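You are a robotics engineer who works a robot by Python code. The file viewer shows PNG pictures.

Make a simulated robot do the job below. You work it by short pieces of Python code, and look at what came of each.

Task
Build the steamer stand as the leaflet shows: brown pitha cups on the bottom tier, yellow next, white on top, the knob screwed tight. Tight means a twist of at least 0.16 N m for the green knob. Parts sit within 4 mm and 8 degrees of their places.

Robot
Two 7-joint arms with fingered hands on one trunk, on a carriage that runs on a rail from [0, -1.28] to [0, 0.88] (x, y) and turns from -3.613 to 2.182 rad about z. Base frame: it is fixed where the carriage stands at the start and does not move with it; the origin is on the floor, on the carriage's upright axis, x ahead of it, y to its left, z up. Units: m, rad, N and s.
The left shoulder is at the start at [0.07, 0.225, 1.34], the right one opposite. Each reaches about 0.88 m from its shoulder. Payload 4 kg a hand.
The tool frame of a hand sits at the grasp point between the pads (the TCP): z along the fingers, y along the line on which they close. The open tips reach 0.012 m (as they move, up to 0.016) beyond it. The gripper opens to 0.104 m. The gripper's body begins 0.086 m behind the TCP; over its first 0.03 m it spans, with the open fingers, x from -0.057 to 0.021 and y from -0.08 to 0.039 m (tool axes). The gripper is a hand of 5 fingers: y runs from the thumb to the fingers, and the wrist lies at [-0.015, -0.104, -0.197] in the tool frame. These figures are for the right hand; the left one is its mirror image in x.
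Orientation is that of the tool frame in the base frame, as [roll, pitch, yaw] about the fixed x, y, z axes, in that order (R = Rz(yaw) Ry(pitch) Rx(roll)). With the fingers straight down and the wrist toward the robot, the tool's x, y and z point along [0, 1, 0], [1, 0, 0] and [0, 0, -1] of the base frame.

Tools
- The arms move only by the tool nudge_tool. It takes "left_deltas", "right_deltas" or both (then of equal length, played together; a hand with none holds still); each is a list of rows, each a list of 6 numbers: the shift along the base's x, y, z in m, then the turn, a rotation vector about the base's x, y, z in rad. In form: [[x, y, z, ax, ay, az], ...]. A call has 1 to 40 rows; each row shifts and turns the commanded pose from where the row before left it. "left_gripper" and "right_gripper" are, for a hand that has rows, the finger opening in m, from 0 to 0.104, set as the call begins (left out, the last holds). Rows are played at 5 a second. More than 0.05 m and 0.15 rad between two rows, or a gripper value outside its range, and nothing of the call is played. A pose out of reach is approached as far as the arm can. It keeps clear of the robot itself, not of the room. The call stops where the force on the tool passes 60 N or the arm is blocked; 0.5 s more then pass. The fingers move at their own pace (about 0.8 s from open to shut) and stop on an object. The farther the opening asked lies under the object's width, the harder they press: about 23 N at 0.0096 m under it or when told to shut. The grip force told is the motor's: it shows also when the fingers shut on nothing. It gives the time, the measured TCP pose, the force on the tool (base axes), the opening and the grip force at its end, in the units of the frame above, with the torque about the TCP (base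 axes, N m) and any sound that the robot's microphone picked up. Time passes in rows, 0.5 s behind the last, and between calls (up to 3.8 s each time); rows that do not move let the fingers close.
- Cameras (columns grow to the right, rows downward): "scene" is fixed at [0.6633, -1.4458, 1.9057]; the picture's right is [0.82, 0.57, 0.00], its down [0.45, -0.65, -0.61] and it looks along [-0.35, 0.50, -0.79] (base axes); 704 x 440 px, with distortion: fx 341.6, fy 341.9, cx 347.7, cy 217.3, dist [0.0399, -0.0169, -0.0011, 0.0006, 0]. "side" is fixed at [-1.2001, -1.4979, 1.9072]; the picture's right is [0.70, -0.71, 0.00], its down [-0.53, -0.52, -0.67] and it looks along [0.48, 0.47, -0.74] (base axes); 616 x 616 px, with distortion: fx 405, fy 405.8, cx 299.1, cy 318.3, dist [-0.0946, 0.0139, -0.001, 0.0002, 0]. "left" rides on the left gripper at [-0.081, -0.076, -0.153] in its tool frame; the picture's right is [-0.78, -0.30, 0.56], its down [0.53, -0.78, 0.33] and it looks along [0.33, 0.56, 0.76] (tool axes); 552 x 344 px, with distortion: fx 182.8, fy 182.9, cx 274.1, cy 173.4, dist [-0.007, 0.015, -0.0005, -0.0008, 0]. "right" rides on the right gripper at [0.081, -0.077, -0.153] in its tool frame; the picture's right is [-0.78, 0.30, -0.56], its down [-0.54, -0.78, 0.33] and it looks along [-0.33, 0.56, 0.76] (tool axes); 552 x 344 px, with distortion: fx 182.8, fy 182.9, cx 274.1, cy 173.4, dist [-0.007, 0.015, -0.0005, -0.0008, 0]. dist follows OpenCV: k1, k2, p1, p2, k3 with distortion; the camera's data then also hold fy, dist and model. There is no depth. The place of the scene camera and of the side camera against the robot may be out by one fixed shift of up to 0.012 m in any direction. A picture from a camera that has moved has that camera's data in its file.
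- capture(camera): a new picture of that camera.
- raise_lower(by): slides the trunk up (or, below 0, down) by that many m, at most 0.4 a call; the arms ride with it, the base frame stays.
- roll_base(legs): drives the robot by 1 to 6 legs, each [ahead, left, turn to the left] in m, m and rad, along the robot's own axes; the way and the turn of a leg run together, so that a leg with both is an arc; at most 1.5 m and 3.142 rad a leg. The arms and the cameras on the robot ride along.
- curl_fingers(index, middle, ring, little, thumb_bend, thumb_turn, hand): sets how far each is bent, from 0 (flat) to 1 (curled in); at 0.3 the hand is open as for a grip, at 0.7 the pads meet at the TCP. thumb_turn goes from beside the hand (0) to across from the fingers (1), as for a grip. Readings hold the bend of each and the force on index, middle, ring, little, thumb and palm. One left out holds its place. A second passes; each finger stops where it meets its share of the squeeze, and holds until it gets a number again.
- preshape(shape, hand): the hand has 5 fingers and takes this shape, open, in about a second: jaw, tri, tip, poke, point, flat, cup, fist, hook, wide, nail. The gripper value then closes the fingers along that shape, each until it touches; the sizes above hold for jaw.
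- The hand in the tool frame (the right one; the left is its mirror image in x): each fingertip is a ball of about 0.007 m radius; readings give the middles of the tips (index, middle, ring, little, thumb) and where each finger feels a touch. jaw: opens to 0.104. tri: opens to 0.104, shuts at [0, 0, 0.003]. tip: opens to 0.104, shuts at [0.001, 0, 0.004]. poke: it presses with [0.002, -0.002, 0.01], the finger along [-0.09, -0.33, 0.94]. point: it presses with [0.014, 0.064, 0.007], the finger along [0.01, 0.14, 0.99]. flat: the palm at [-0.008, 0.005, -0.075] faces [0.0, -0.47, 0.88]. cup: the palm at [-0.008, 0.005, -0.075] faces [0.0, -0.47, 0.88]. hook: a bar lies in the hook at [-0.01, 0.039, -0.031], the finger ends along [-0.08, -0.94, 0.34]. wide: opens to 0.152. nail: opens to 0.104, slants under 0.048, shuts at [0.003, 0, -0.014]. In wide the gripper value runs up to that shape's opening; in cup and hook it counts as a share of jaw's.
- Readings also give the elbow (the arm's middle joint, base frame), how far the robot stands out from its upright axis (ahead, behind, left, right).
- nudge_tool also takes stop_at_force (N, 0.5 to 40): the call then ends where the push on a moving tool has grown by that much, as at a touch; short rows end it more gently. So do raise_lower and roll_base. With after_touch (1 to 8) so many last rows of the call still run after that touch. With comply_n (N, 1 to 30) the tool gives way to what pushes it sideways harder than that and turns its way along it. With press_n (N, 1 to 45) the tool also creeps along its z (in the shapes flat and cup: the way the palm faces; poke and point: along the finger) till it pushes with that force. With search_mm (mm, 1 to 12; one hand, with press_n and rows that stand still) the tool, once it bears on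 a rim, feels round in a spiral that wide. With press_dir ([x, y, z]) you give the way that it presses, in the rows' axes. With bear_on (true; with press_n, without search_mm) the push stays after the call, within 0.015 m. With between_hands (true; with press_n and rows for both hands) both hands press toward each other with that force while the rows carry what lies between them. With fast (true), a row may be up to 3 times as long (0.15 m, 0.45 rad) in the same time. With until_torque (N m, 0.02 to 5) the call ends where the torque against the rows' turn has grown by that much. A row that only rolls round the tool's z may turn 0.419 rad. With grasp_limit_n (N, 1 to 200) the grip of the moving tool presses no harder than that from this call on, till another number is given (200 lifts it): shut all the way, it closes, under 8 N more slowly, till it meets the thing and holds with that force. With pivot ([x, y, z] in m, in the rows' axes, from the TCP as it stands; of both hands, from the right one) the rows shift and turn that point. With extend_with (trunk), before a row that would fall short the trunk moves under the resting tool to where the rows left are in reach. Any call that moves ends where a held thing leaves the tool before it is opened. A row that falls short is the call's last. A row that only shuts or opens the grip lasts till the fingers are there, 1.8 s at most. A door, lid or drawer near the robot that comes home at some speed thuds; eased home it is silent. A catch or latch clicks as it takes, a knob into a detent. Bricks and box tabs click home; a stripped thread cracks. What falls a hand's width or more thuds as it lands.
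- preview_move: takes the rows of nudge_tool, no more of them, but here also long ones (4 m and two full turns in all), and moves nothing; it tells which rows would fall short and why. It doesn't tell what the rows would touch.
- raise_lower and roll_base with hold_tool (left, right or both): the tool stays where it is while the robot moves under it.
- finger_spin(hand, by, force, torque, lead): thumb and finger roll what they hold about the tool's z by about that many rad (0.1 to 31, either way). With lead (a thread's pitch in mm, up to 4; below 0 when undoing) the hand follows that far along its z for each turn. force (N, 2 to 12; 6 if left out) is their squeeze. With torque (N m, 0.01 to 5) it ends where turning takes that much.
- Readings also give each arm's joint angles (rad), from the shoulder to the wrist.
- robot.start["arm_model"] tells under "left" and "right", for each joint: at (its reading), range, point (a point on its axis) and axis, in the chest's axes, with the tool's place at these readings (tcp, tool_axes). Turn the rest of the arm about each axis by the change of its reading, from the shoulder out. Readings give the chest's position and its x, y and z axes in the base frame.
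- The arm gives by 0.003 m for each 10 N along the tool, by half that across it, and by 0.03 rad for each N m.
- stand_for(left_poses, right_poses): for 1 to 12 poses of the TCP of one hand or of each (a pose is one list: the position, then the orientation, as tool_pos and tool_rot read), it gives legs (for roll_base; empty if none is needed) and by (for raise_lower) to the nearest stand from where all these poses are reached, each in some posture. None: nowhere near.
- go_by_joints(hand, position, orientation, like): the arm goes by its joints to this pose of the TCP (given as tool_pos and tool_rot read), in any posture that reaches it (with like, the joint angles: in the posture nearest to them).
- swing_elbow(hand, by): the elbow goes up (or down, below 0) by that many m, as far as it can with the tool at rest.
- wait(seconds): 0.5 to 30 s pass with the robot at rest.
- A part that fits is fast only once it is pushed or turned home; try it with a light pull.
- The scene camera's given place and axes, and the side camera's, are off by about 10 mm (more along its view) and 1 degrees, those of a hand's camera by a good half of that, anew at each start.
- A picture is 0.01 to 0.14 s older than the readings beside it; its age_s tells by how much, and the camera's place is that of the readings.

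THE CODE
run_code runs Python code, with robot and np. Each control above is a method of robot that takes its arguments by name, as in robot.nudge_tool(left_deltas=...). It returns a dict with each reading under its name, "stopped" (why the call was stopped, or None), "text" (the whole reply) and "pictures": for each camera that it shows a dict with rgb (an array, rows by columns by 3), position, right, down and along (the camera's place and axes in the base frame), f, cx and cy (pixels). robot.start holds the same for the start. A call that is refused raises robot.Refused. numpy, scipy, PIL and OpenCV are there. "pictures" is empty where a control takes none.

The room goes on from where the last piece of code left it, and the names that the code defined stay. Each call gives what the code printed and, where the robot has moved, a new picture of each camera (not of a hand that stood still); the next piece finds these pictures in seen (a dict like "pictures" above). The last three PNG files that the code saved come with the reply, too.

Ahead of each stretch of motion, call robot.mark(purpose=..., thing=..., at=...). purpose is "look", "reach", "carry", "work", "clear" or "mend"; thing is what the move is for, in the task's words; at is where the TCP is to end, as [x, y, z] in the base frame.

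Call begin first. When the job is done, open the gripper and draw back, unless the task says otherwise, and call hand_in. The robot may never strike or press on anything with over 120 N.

Request:
begin()

```text
The code runs in /workdir/runs/start0.
clock: 0.0
left_tool_pos: [0.6125, -0.1217, 1.215]
left_tool_rot: [3.141, -0.001, 1.571]
left_force: [-0.5, -0.7, -0.3]
left_torque: [0.0, 0.0, -0.01]
left_opening: 0.1036
left_finger_force: 0.0
left_shape: jaw
left_bend: [0.3, 0.3, 0.3, 0.3, 0.3, 0.97]
left_finger forces: [0.0, 0.0, 0.1, 0.0, 0.0, 0.0]
left_fingertips: [[-0.006, 0.0585, 0.0036], [0.0115, 0.0592, 0.0039], [0.0277, 0.0596, 0.0007], [0.0433, 0.0573, -0.0189], [-0.0001, -0.0586, 0.0019]]
left_joint angles: [1.625, -0.035, -1.419, 1.274, -2.183, 1.545, -1.871]
left_elbow: [0.4077, 0.1961, 1.3613]
right_tool_pos: [0.2725, -0.4108, 1.0412]
right_tool_rot: [3.141, 0.0, 1.57]
right_force: [0.4, -1.0, -0.4]
right_torque: [0.0, -0.01, 0.0]
right_opening: 0.1036
right_finger_force: 0.2
right_shape: jaw
right_bend: [0.3, 0.3, 0.3, 0.3, 0.3, 0.97]
right_finger forces: [0.0, 0.0, 0.0, 0.2, 0.0, 0.0]
right_fingertips: [[0.0067, 0.058, 0.0033], [-0.0109, 0.0593, 0.0041], [-0.0284, 0.0594, 0.0003], [-0.0422, 0.0571, -0.0198], [-0.0005, -0.0592, 0.0017]]
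right_joint angles: [-0.74, 0.443, 0.899, 2.508, 0.986, -1.377, -0.073]
right_elbow: [-0.1233, -0.3875, 1.1108]
trunk travel left (down, up): [-0.835, 0.105]
robot x, y, heading: [-0.0006, -0.0004, -0.002]
stands out: [0.689, 0.228, 1.1, 1.5]
chest position: [0.0007, 0.0002, 1.3398]
chest axes: [[1.0, 0.0, 0.0], [0.0, 1.0, 0.0], [0.0, 0.0, 1.0]]
at 0 s; pictures: scene, right, left, side
```

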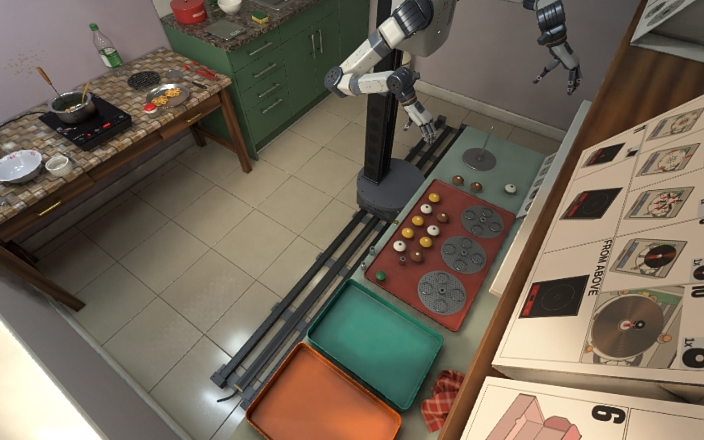

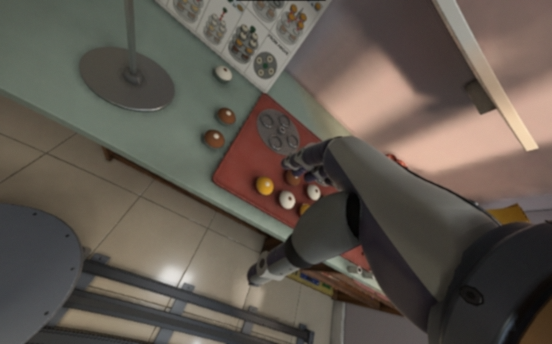

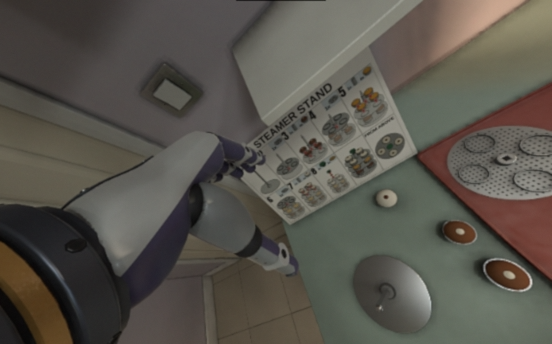

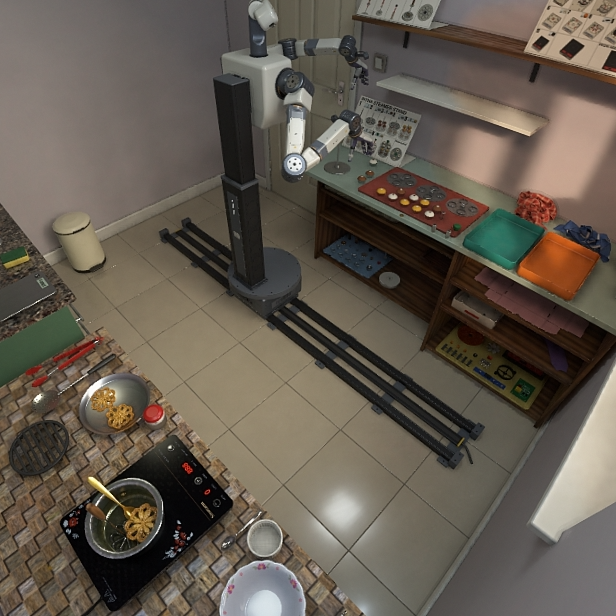

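```python
import numpy as np, cv2, json
from PIL import Image
S=robot.start
print(S.keys())
P0=S['pictures']
for k,v in P0.items():
    print(k,{a:(b if a!='rgb' else b.shape) for a,b in v.items()})
def crop(p,x0,y0,x1,y1,s,name,rot=0):
    im=p['rgb'] if isinstance(p,dict) else p
    im=im[y0:y1,x0:x1]
    im=cv2.resize(im,None,fx=s,fy=s,interpolation=cv2.INTER_CUBIC)
    I=Image.fromarray(im)
    if rot: I=I.rotate(rot,expand=True,resample=Image.BICUBIC)
    I.save(name)
crop(P0['left'],235,40,435,235,6,'a.png',rot=-30)
crop(P0['scene'],350,115,560,340,5,'b.png')
crop(P0['side'],310,85,500,250,6,'c.png')
print(S['arm_model'])
```

```text
dict_keys(['stopped', 'text', 'clock', 'left_tool_pos', 'left_tool_rot', 'left_force', 'left_torque', 'left_opening', 'left_finger_force', 'left_shape', 'left_bend', 'left_finger forces', 'left_fingertips', 'left_joint angles', 'left_elbow', 'right_tool_pos', 'right_tool_rot', 'right_force', 'right_torque', 'right_opening', 'right_finger_force', 'right_shape', 'right_bend', 'right_finger forces', 'right_fingertips', 'right_joint angles', 'right_elbow', 'trunk travel left (down, up)', 'robot x, y, heading', 'stands out', 'chest position', 'chest axes', 'pictures', 'arm_model'])
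scene {'position': array([ 0.6633, -1.4458,  1.9057]), 'right': array([0.8208, 0.5712, 0.    ]), 'down': array([ 0.4537, -0.6519, -0.6076]), 'along': array([-0.347 ,  0.4987, -0.7943]), 'f': 341.6, 'cx': 347.7, 'cy': 217.3, 'fy': 341.9, 'dist': array([ 0.0399, -0.0169, -0.0011,  0.0006,  0.    ]), 'model': 'radial', 'age_s': 0.094, 'rgb': (440, 704, 3)}
right {'position': array([ 0.1949, -0.329 ,  1.1953]), 'right': array([ 0.2962, -0.7764,  0.5563]), 'down': array([-0.7761, -0.5351, -0.3335]), 'along': array([ 0.5566, -0.3329, -0.7611]), 'f': 182.8, 'cx': 274.1, 'cy': 173.4, 'fy': 182.9, 'dist': array([-0.007 ,  0.015 , -0.0005, -0.0008,  0.    ]), 'model': 'radial', 'age_s': 0.075, 'rgb': (344, 552, 3)}
left {'position': array([ 0.5367, -0.2026,  1.3674]), 'right': array([-0.2944, -0.7767, -0.5568]), 'down': array([-0.7784,  0.5329, -0.3318]), 'along': array([ 0.5545,  0.3358, -0.7615]), 'f': 182.8, 'cx': 274.1, 'cy': 173.4, 'fy': 182.9, 'dist': array([-0.007 ,  0.015 , -0.0005, -0.0008,  0.    ]), 'model': 'radial', 'age_s': 0.086, 'rgb': (344, 552, 3)}
side {'position': array([-1.2001, -1.4979,  1.9072]), 'right': array([ 0.7032, -0.711 ,  0.    ]), 'down': array([-0.5257, -0.5199, -0.6732]), 'along': array([ 0.4787,  0.4734, -0.7394]), 'f': 405.0, 'cx': 299.1, 'cy': 318.3, 'fy': 405.8, 'dist': array([-0.0946,  0.0139, -0.001 ,  0.0002,  0.    ]), 'model': 'radial', 'age_s': 0.081, 'rgb': (616, 616, 3)}
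{'left': {'at': [1.62473, -0.03438, -1.41965, 1.27357, -2.18428, 1.54514, -1.87134], 'range': [[-1.15192, 2.96706], [-0.40143, 2.56563], [-2.56563, 2.56563], [0.03491, 2.51327], [-2.86234, 2.86234], [-2.00713, 2.00713], [-3.00197, 3.00197]], 'point': [[0.07, 0.155, 0.0], [0.07, 0.225, 0.0], [0.1718, 0.2215, 0.0055], [0.4084, 0.1935, 0.0213], [0.4536, 0.1009, 0.0376], [0.5084, -0.1069, 0.0719], [0.5415, -0.1069, 0.028]], 'axis': [[0.0, -1.0, 0.0], [-0.0539, 0.0, 0.9985], [-0.998, 0.0344, -0.0538], [0.0481, -0.1505, -0.9874], [-0.252, 0.9548, -0.1578], [0.7626, 0.2963, 0.575], [-0.602, -0.0001, 0.7985]], 'slides': [False, False, False, False, False, False, False], 'tcp': [0.6129, -0.1219, -0.1253], 'tool_axes': [[-0.0002, 1.0, -0.0001], [1.0, 0.0002, 0.0002], [0.0002, -0.0001, -1.0]]}, 'right': {'at': [-0.74089, 0.44366, 0.89902, 2.50821, 0.98629, -1.37724, -0.07383], 'range': [[-1.15192, 2.96706], [-0.40143, 2.56563], [-2.56563, 2.56563], [0.03491, 2.51327], [-2.86234, 2.86234], [-2.00713, 2.00713], [-3.00197, 3.00197]], 'point': [[0.07, -0.155, 0.0], [0.07, -0.225, 0.0], [0.0078, -0.2688, -0.068], [-0.1235, -0.3851, -0.23], [-0.0278, -0.409, -0.1961], [0.1674, -0.4247, -0.1014], [0.2005, -0.4247, -0.1453]], 'axis': [[0.0, -1.0, 0.0], [-0.7379, 0.0, 0.6749], [-0.6095, -0.4293, -0.6665], [-0.3973, -0.5621, 0.7254], [0.8973, -0.0723, 0.4354], [-0.0588, -0.9973, -0.0444], [0.6019, 0.0001, -0.7986]], 'slides': [False, False, False, False, False, False, False], 'tcp': [0.2719, -0.4097, -0.2986], 'tool_axes': [[-0.0002, 1.0, 0.0], [1.0, 0.0002, 0.0001], [0.0001, 0.0, -1.0]]}}
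at 0 s; pictures: a.png, b.png, c.png
```

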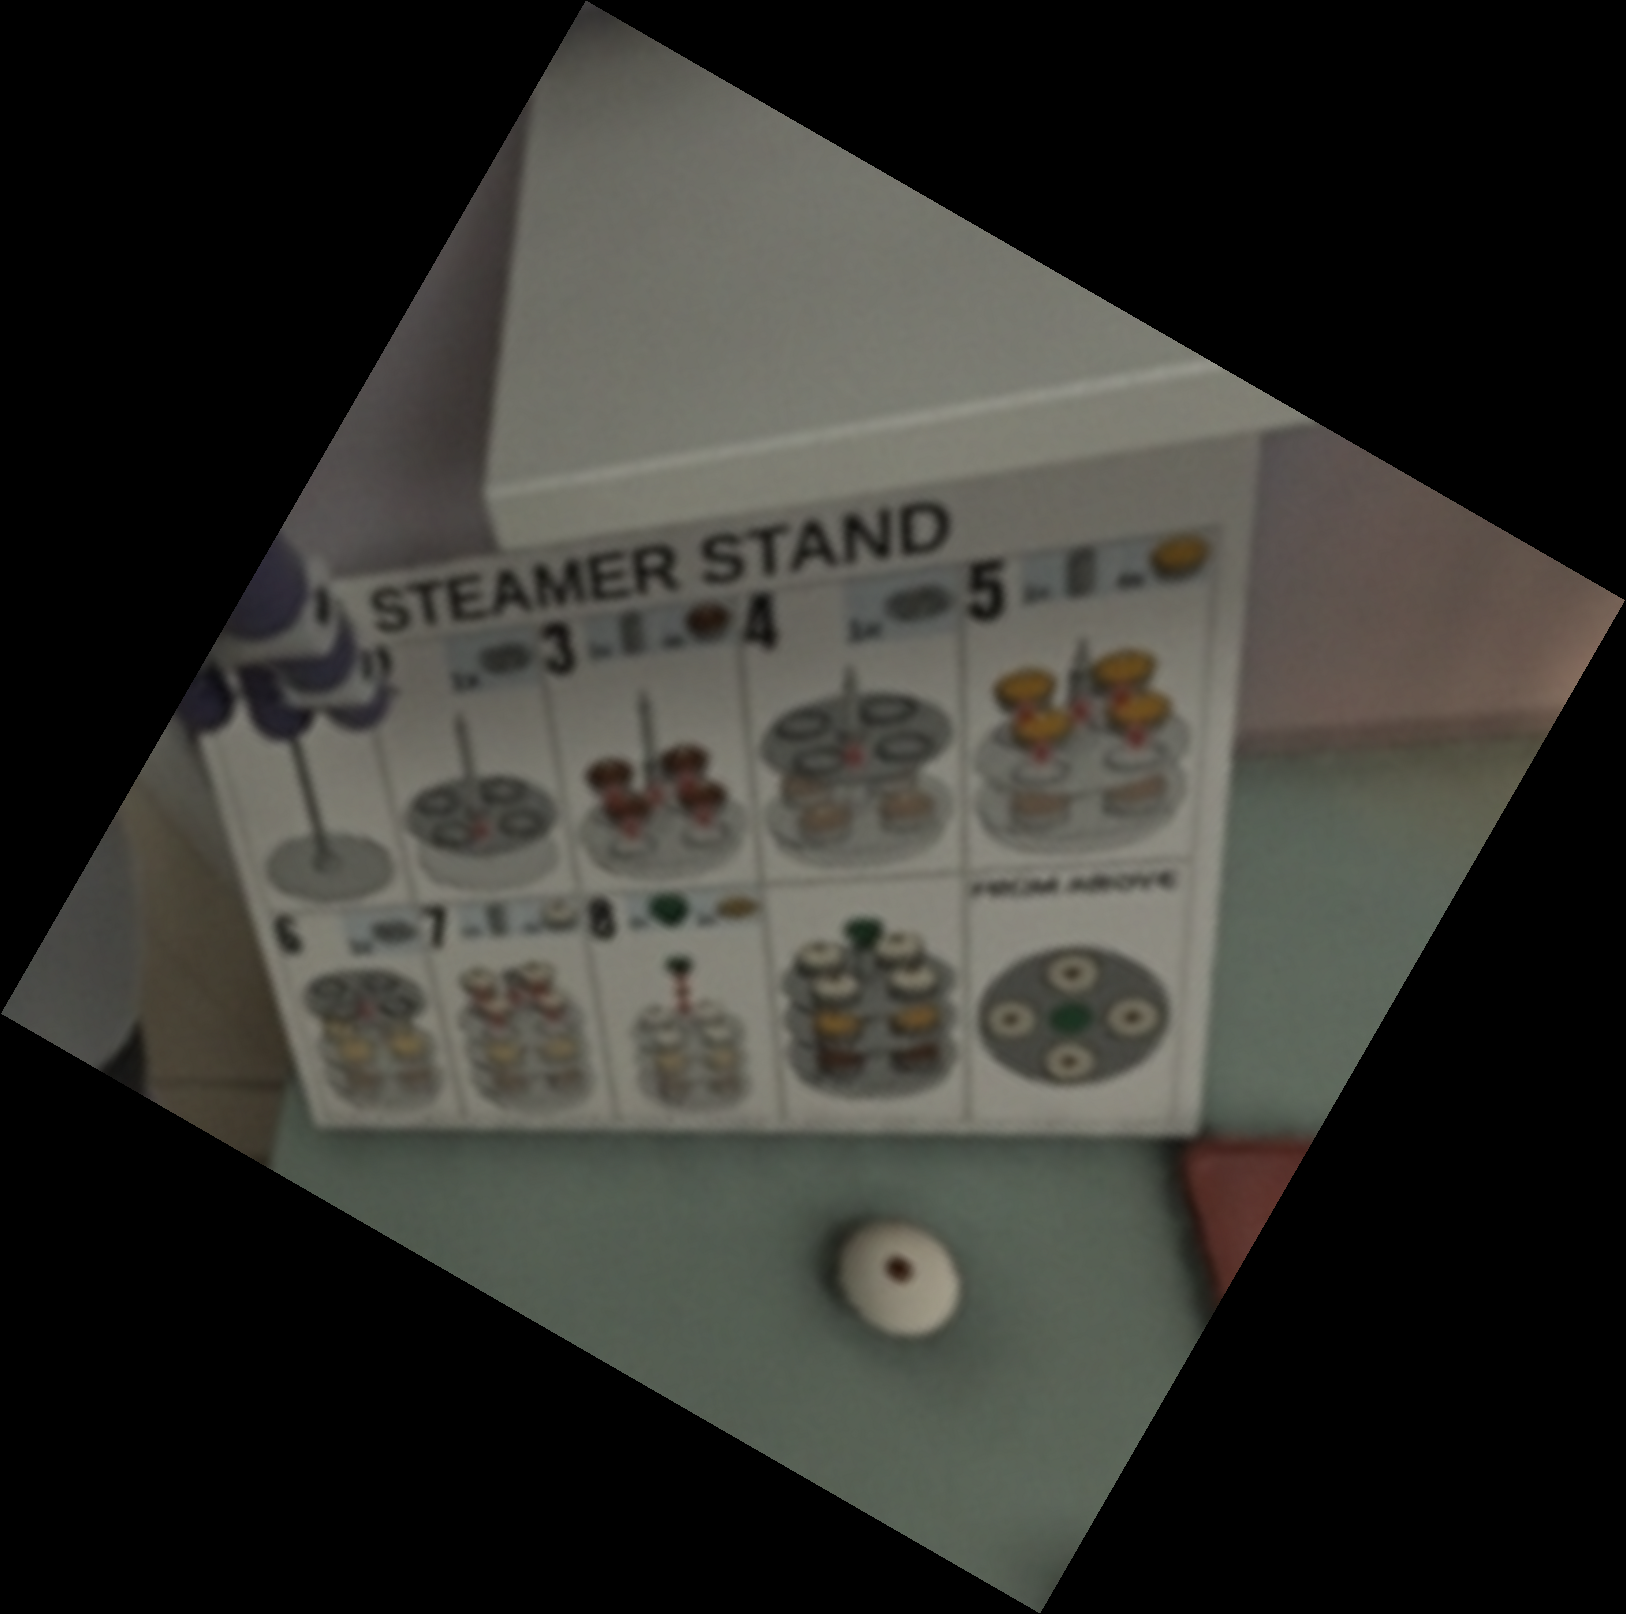

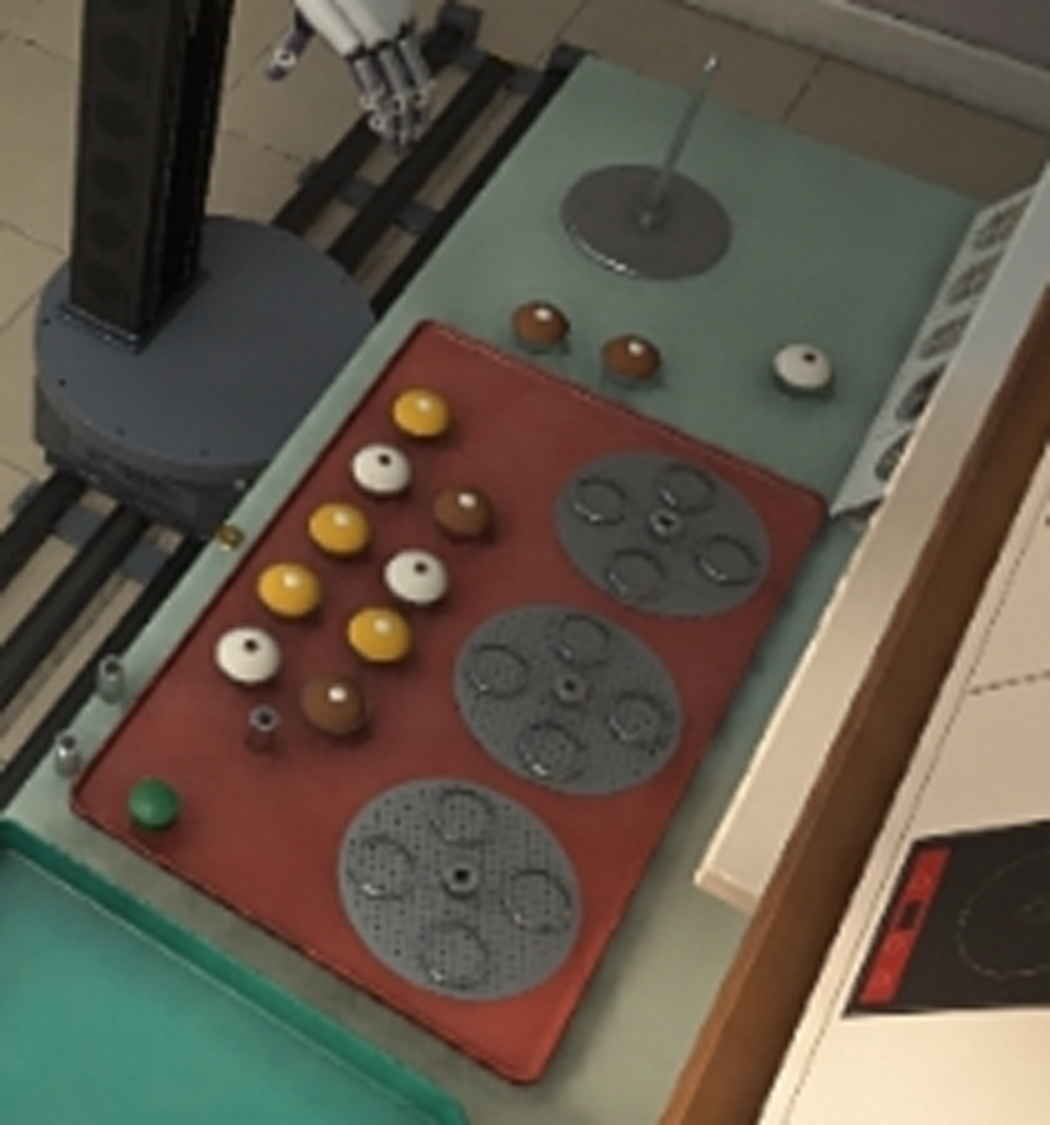

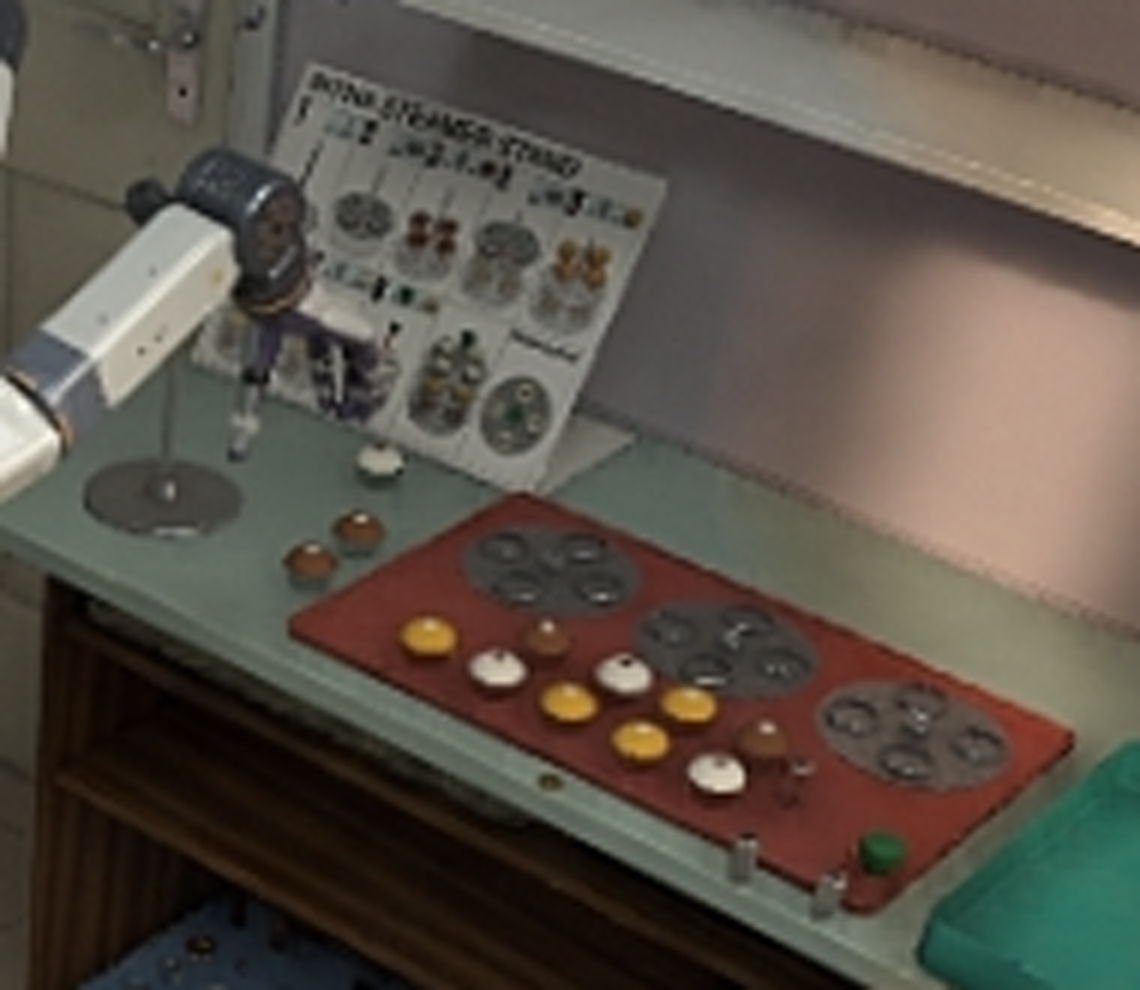

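```python
def avgcap(cam,n=8):
    acc=None
    for i in range(n):
        r=robot.capture(camera=cam)
        p=r['pictures'][cam]
        acc=p['rgb'].astype(np.float32) if acc is None else acc+p['rgb']
    p=dict(p); p['f32']=acc/n; p['rgb']=np.clip(acc/n+0.5,0,255).astype(np.uint8)
    p['r']=r
    return p
A0={c:avgcap(c,8) for c in ['scene','side','left','right']}
print(A0['left']['r']['clock'])
def sharpen(im,s=1.0,a=1.2):
    im=im.astype(np.float32)
    return np.clip(im+a*(im-cv2.GaussianBlur(im,(0,0),s)),0,255).astype(np.uint8)
def gain(im,g): return np.clip(im.astype(np.float32)*g,0,255).astype(np.uint8)
crop(gain(sharpen(A0['left']['f32']),1.6),235,60,425,230,7,'a.png',rot=-30)
crop(gain(sharpen(A0['left']['f32']),1.6),340,110,552,344,5,'b.png')
crop(gain(sharpen(A0['right']['f32']),1.5),60,0,400,290,4,'c.png')
```

```text
Traceback (most recent call last):
  File "code2", line 12, in <module>
    print(A0['left']['r']['clock'])
          ~~~~~~~~~~~~~~~^^^^^^^^^
KeyError: 'clock'
at 0 s; pictures: none, as the robot has not moved
```

```python
def sharpen(im,s=1.0,a=1.2):
    im=im.astype(np.float32)
    return np.clip(im+a*(im-cv2.GaussianBlur(im,(0,0),s)),0,255).astype(np.uint8)
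def gain(im,g): return np.clip(im.astype(np.float32)*g,0,255).astype(np.uint8)
print(np.abs(A0['left']['f32']-P0['left']['rgb']).mean())
crop(gain(sharpen(A0['left']['f32']),1.6),235,60,425,230,7,'a.png',rot=-30)
crop(gain(sharpen(A0['left']['f32']),1.6),340,110,552,344,5,'b.png')
crop(gain(sharpen(A0['right']['f32']),1.5),60,0,400,290,4,'c.png')
```

```text
1.560976
at 0 s; pictures: a.png, b.png, c.png
```

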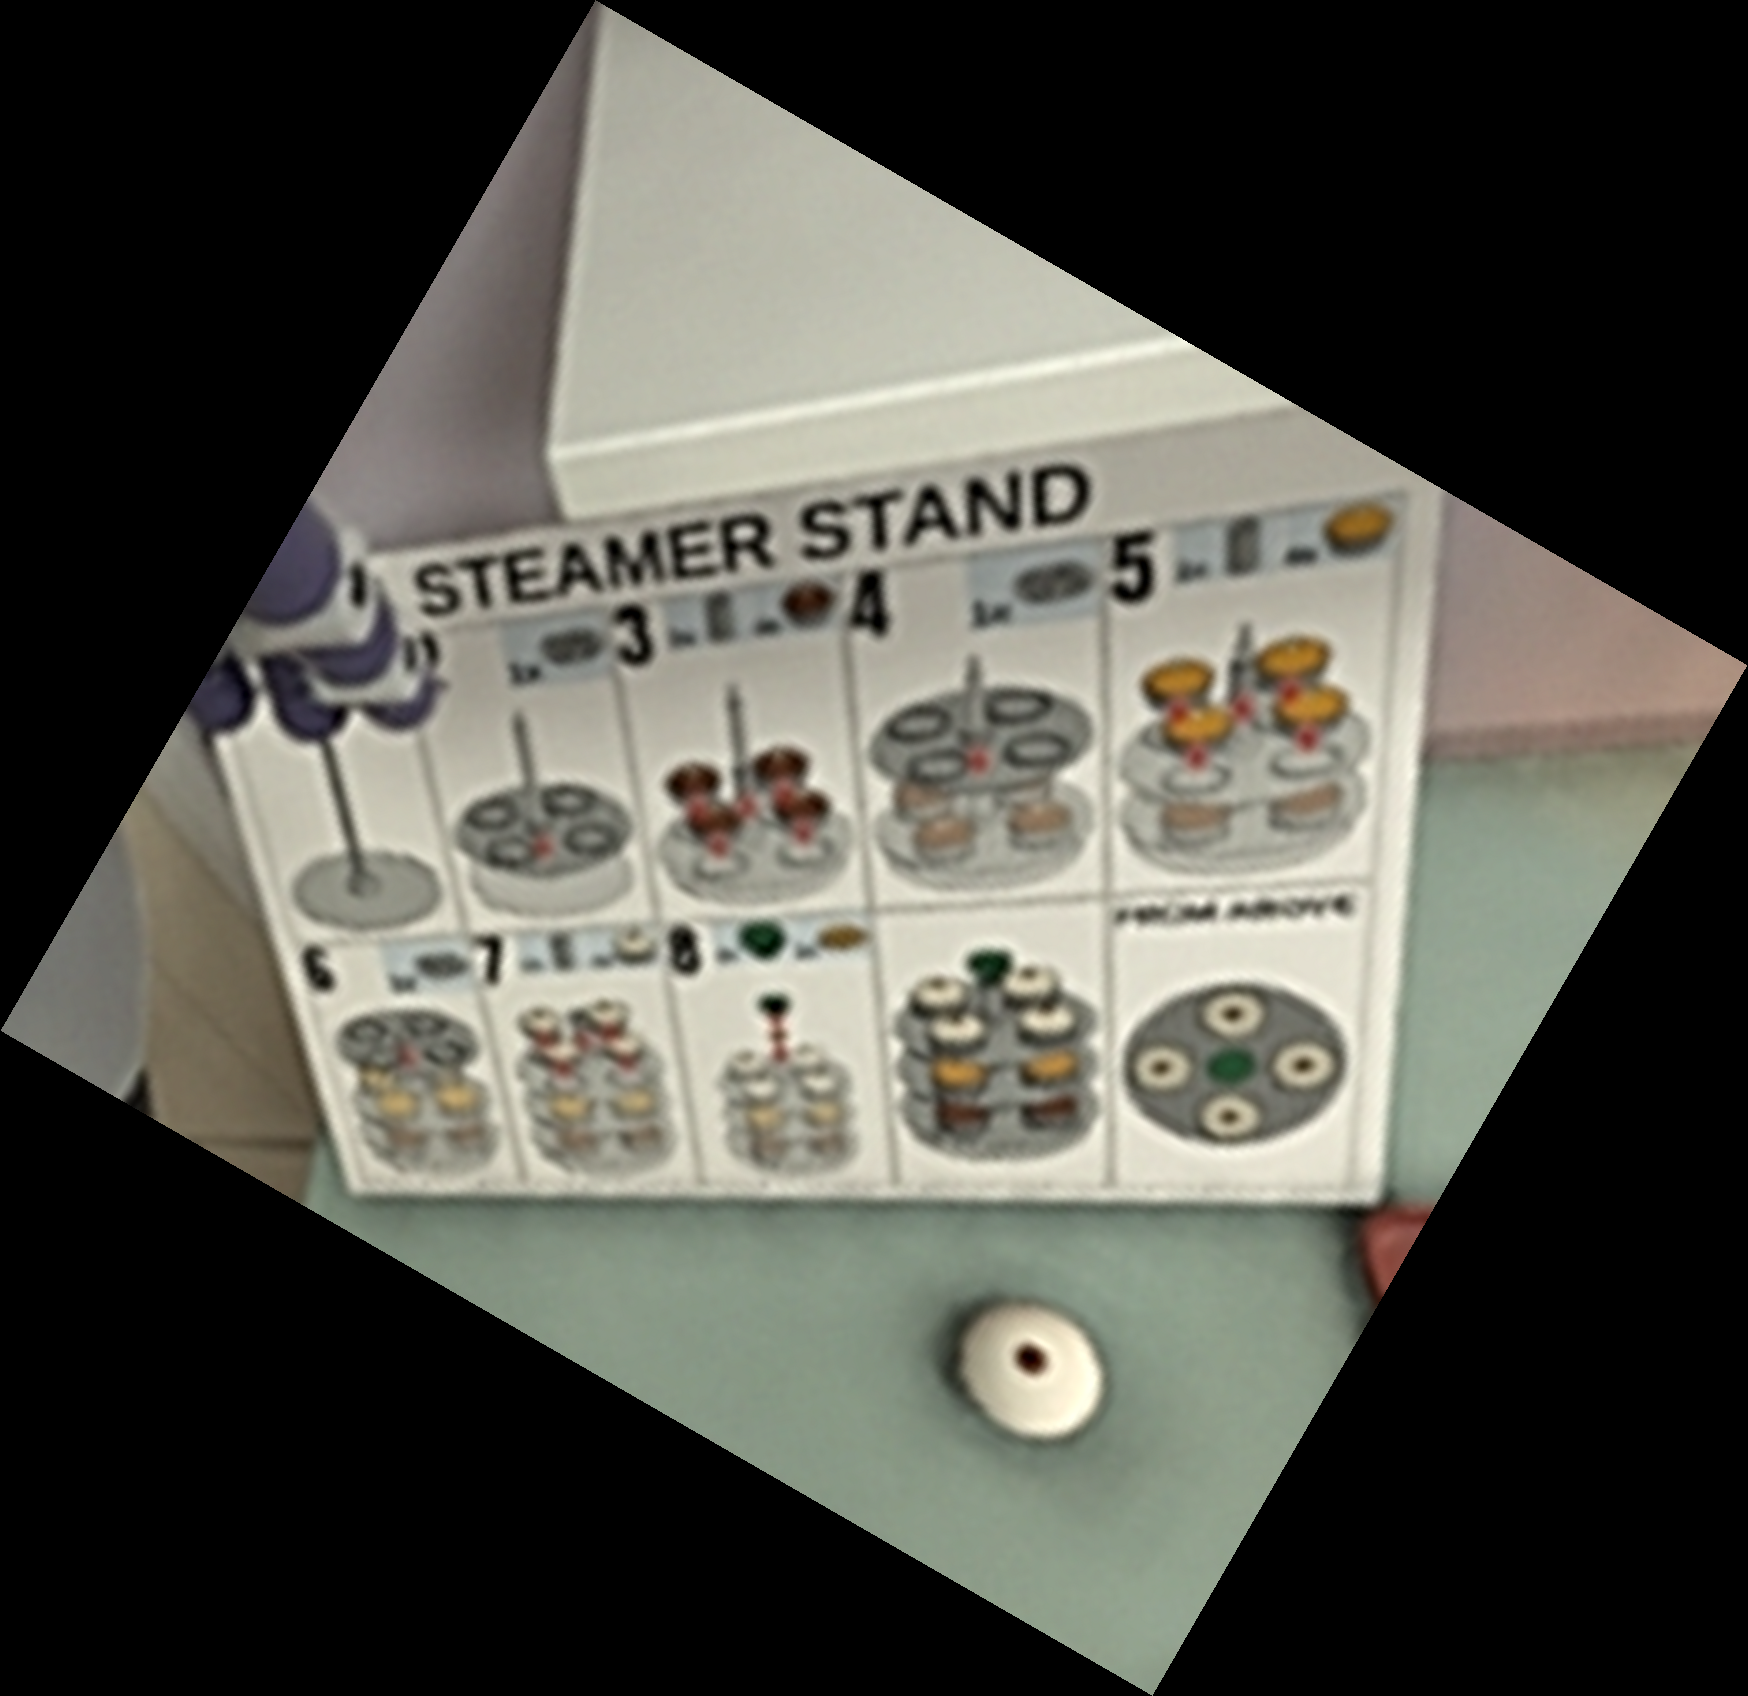

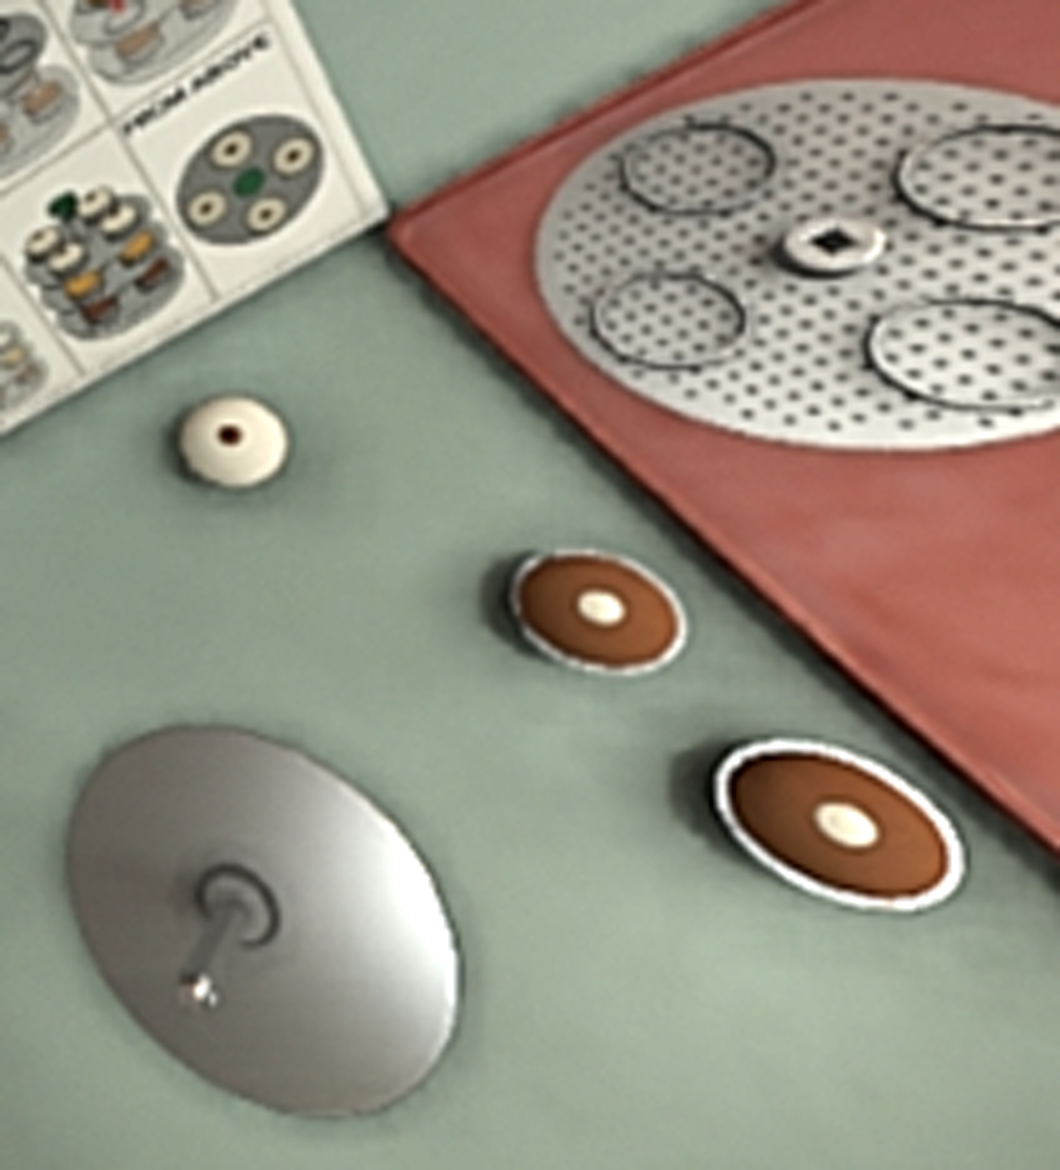

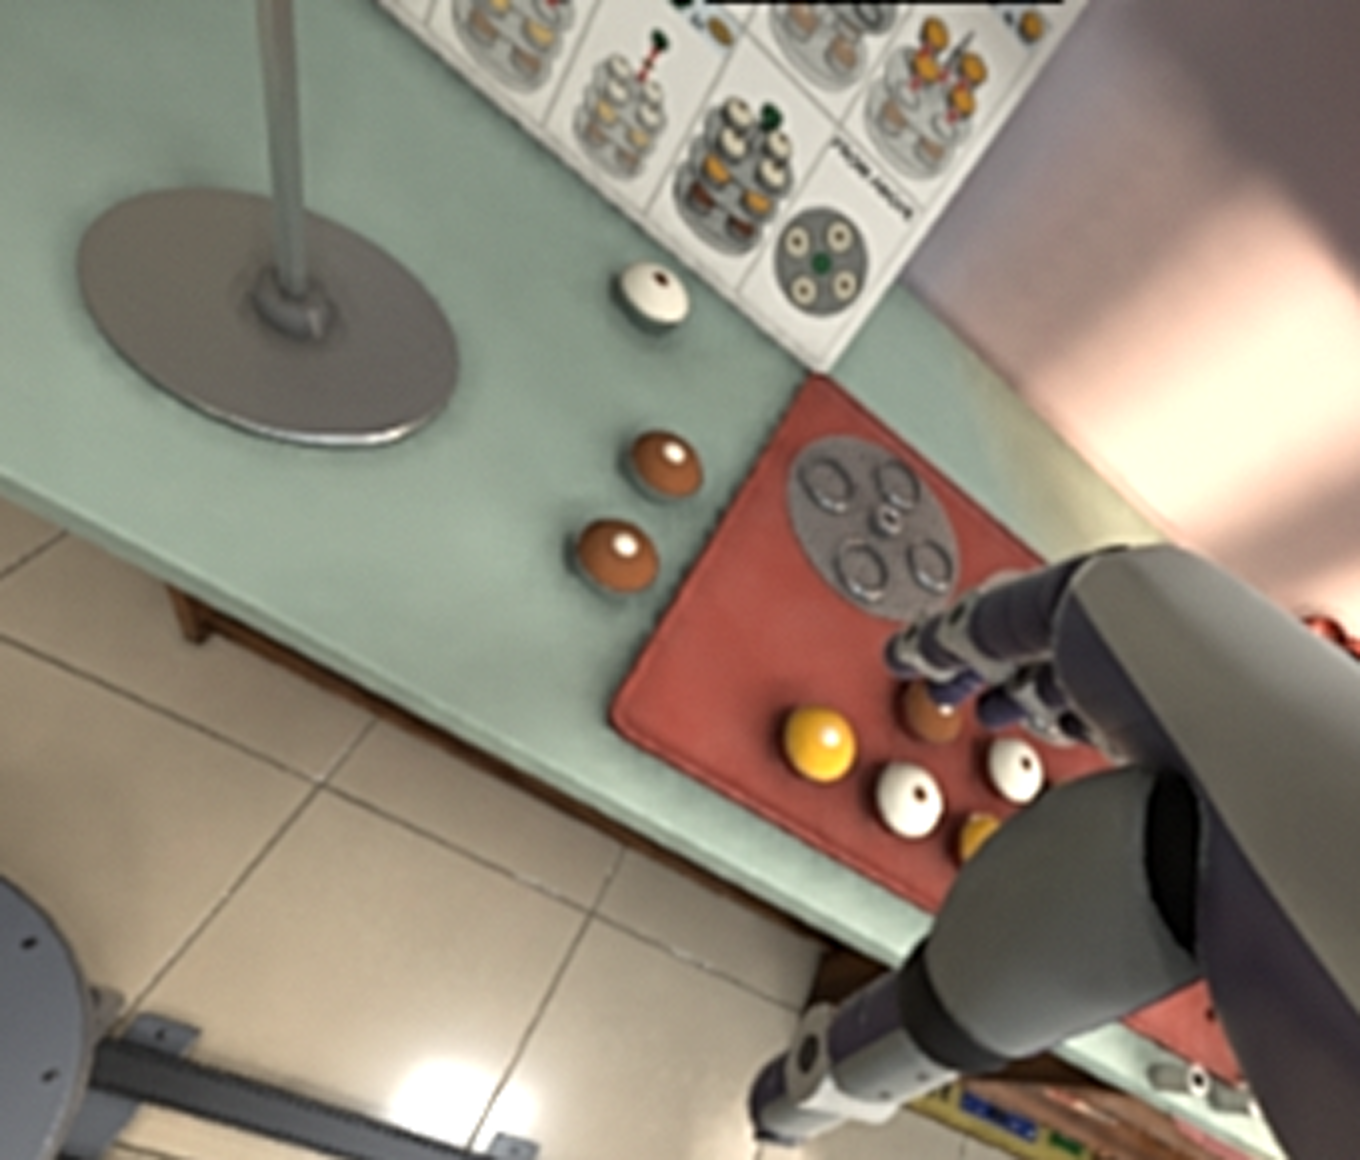

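```python
from scipy.spatial.transform import Rotation as Rot
from scipy.optimize import least_squares
from PIL import ImageDraw
def camR(p): return np.array([p['right'],p['down'],p['along']])  # rows
def Kof(p): return np.array([[p['f'],0,p['cx']],[0,p['fy'],p['cy']],[0,0,1.]])
def orth(R):
    u,s,vt=np.linalg.svd(R); return u@vt
def proj(p,X):
    X=np.atleast_2d(np.array(X,float))
    Y=(X-p['position'])@orth(camR(p)).T
    x=Y[:,0]/Y[:,2]; y=Y[:,1]/Y[:,2]
    k1,k2,p1,p2,k3=p['dist']
    r2=x*x+y*y; d=1+k1*r2+k2*r2*r2+k3*r2**3
    xd=x*d+2*p1*x*y+p2*(r2+2*x*x); yd=y*d+p1*(r2+2*y*y)+2*p2*x*y
    return np.stack([p['f']*xd+p['cx'],p['fy']*yd+p['cy']],1)
def ray(p,uv):
    uv=np.atleast_2d(np.array(uv,float))
    n=cv2.undistortPointsIter(uv.reshape(-1,1,2),Kof(p),np.array(p['dist']),None,None,(cv2.TERM_CRITERIA_COUNT|cv2.TERM_CRITERIA_EPS,50,1e-9)).reshape(-1,2)
    d=np.c_[n,np.ones(len(n))]@orth(camR(p))
    return d/np.linalg.norm(d,axis=1,keepdims=True)
def onz(p,uv,z):
    d=ray(p,uv); t=(z-p['position'][2])/d[:,2]
    return p['position']+d*t[:,None]
def tri(obs):
    A=np.zeros((3,3));b=np.zeros(3)
    for p,uv in obs:
        d=ray(p,uv)[0]; M=np.eye(3)-np.outer(d,d); A+=M; b+=M@p['position']
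    X=np.linalg.solve(A,b)
    return X,[np.round(proj(p,X)[0]-uv,1).tolist() for p,uv in obs]
def zoom(p,x0,y0,x1,y1,s,name,g=1.3,sh=1.0,pts=None,lines=None,step=10):
    src=p.get('f32',p['rgb'])
    im=gain(sharpen(src,1.0,sh),g)
    H,W=im.shape[:2]
    x0=int(max(0,x0));y0=int(max(0,y0));x1=int(min(W,x1));y1=int(min(H,y1))
    im=cv2.resize(im[y0:y1,x0:x1],None,fx=s,fy=s,interpolation=cv2.INTER_CUBIC)
    I=Image.fromarray(im); D=ImageDraw.Draw(I)
    f=lambda u,v:((u-x0+0.5)*s-0.5,(v-y0+0.5)*s-0.5)
    for u in range((x0//step+1)*step,x1,step):
        a=f(u,y0)[0]; D.line([a,0,a,8],fill=(255,255,0)); D.text((a+2,8),str(u),fill=(255,255,0))
    for v in range((y0//step+1)*step,y1,step):
        a=f(x0,v)[1]; D.line([0,a,8,a],fill=(255,255,0)); D.text((10,a-5),str(v),fill=(255,255,0))
    if lines is not None:
        for L in lines:
            q=[f(u,v) for u,v in L]; D.line(q,fill=(0,255,255),width=1)
    if pts is not None:
        for u,v in pts:
            a,b=f(u,v); D.line([a-5,b,a+5,b],fill=(255,0,255)); D.line([a,b-5,a,b+5],fill=(255,0,255))
    if name: I.save(name)
    return I
def unz(x0,y0,s,*xy): return [((x+0.5)/s-0.5+x0,(y+0.5)/s-0.5+y0) for x,y in xy]
zoom(A0['scene'],355,185,485,325,10,'a.png')
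zoom(A0['scene'],425,115,530,245,10,'b.png')
zoom(A0['side'],350,155,495,245,10,'c.png')
```

```text
at 0 s; pictures: a.png, b.png, c.png
```

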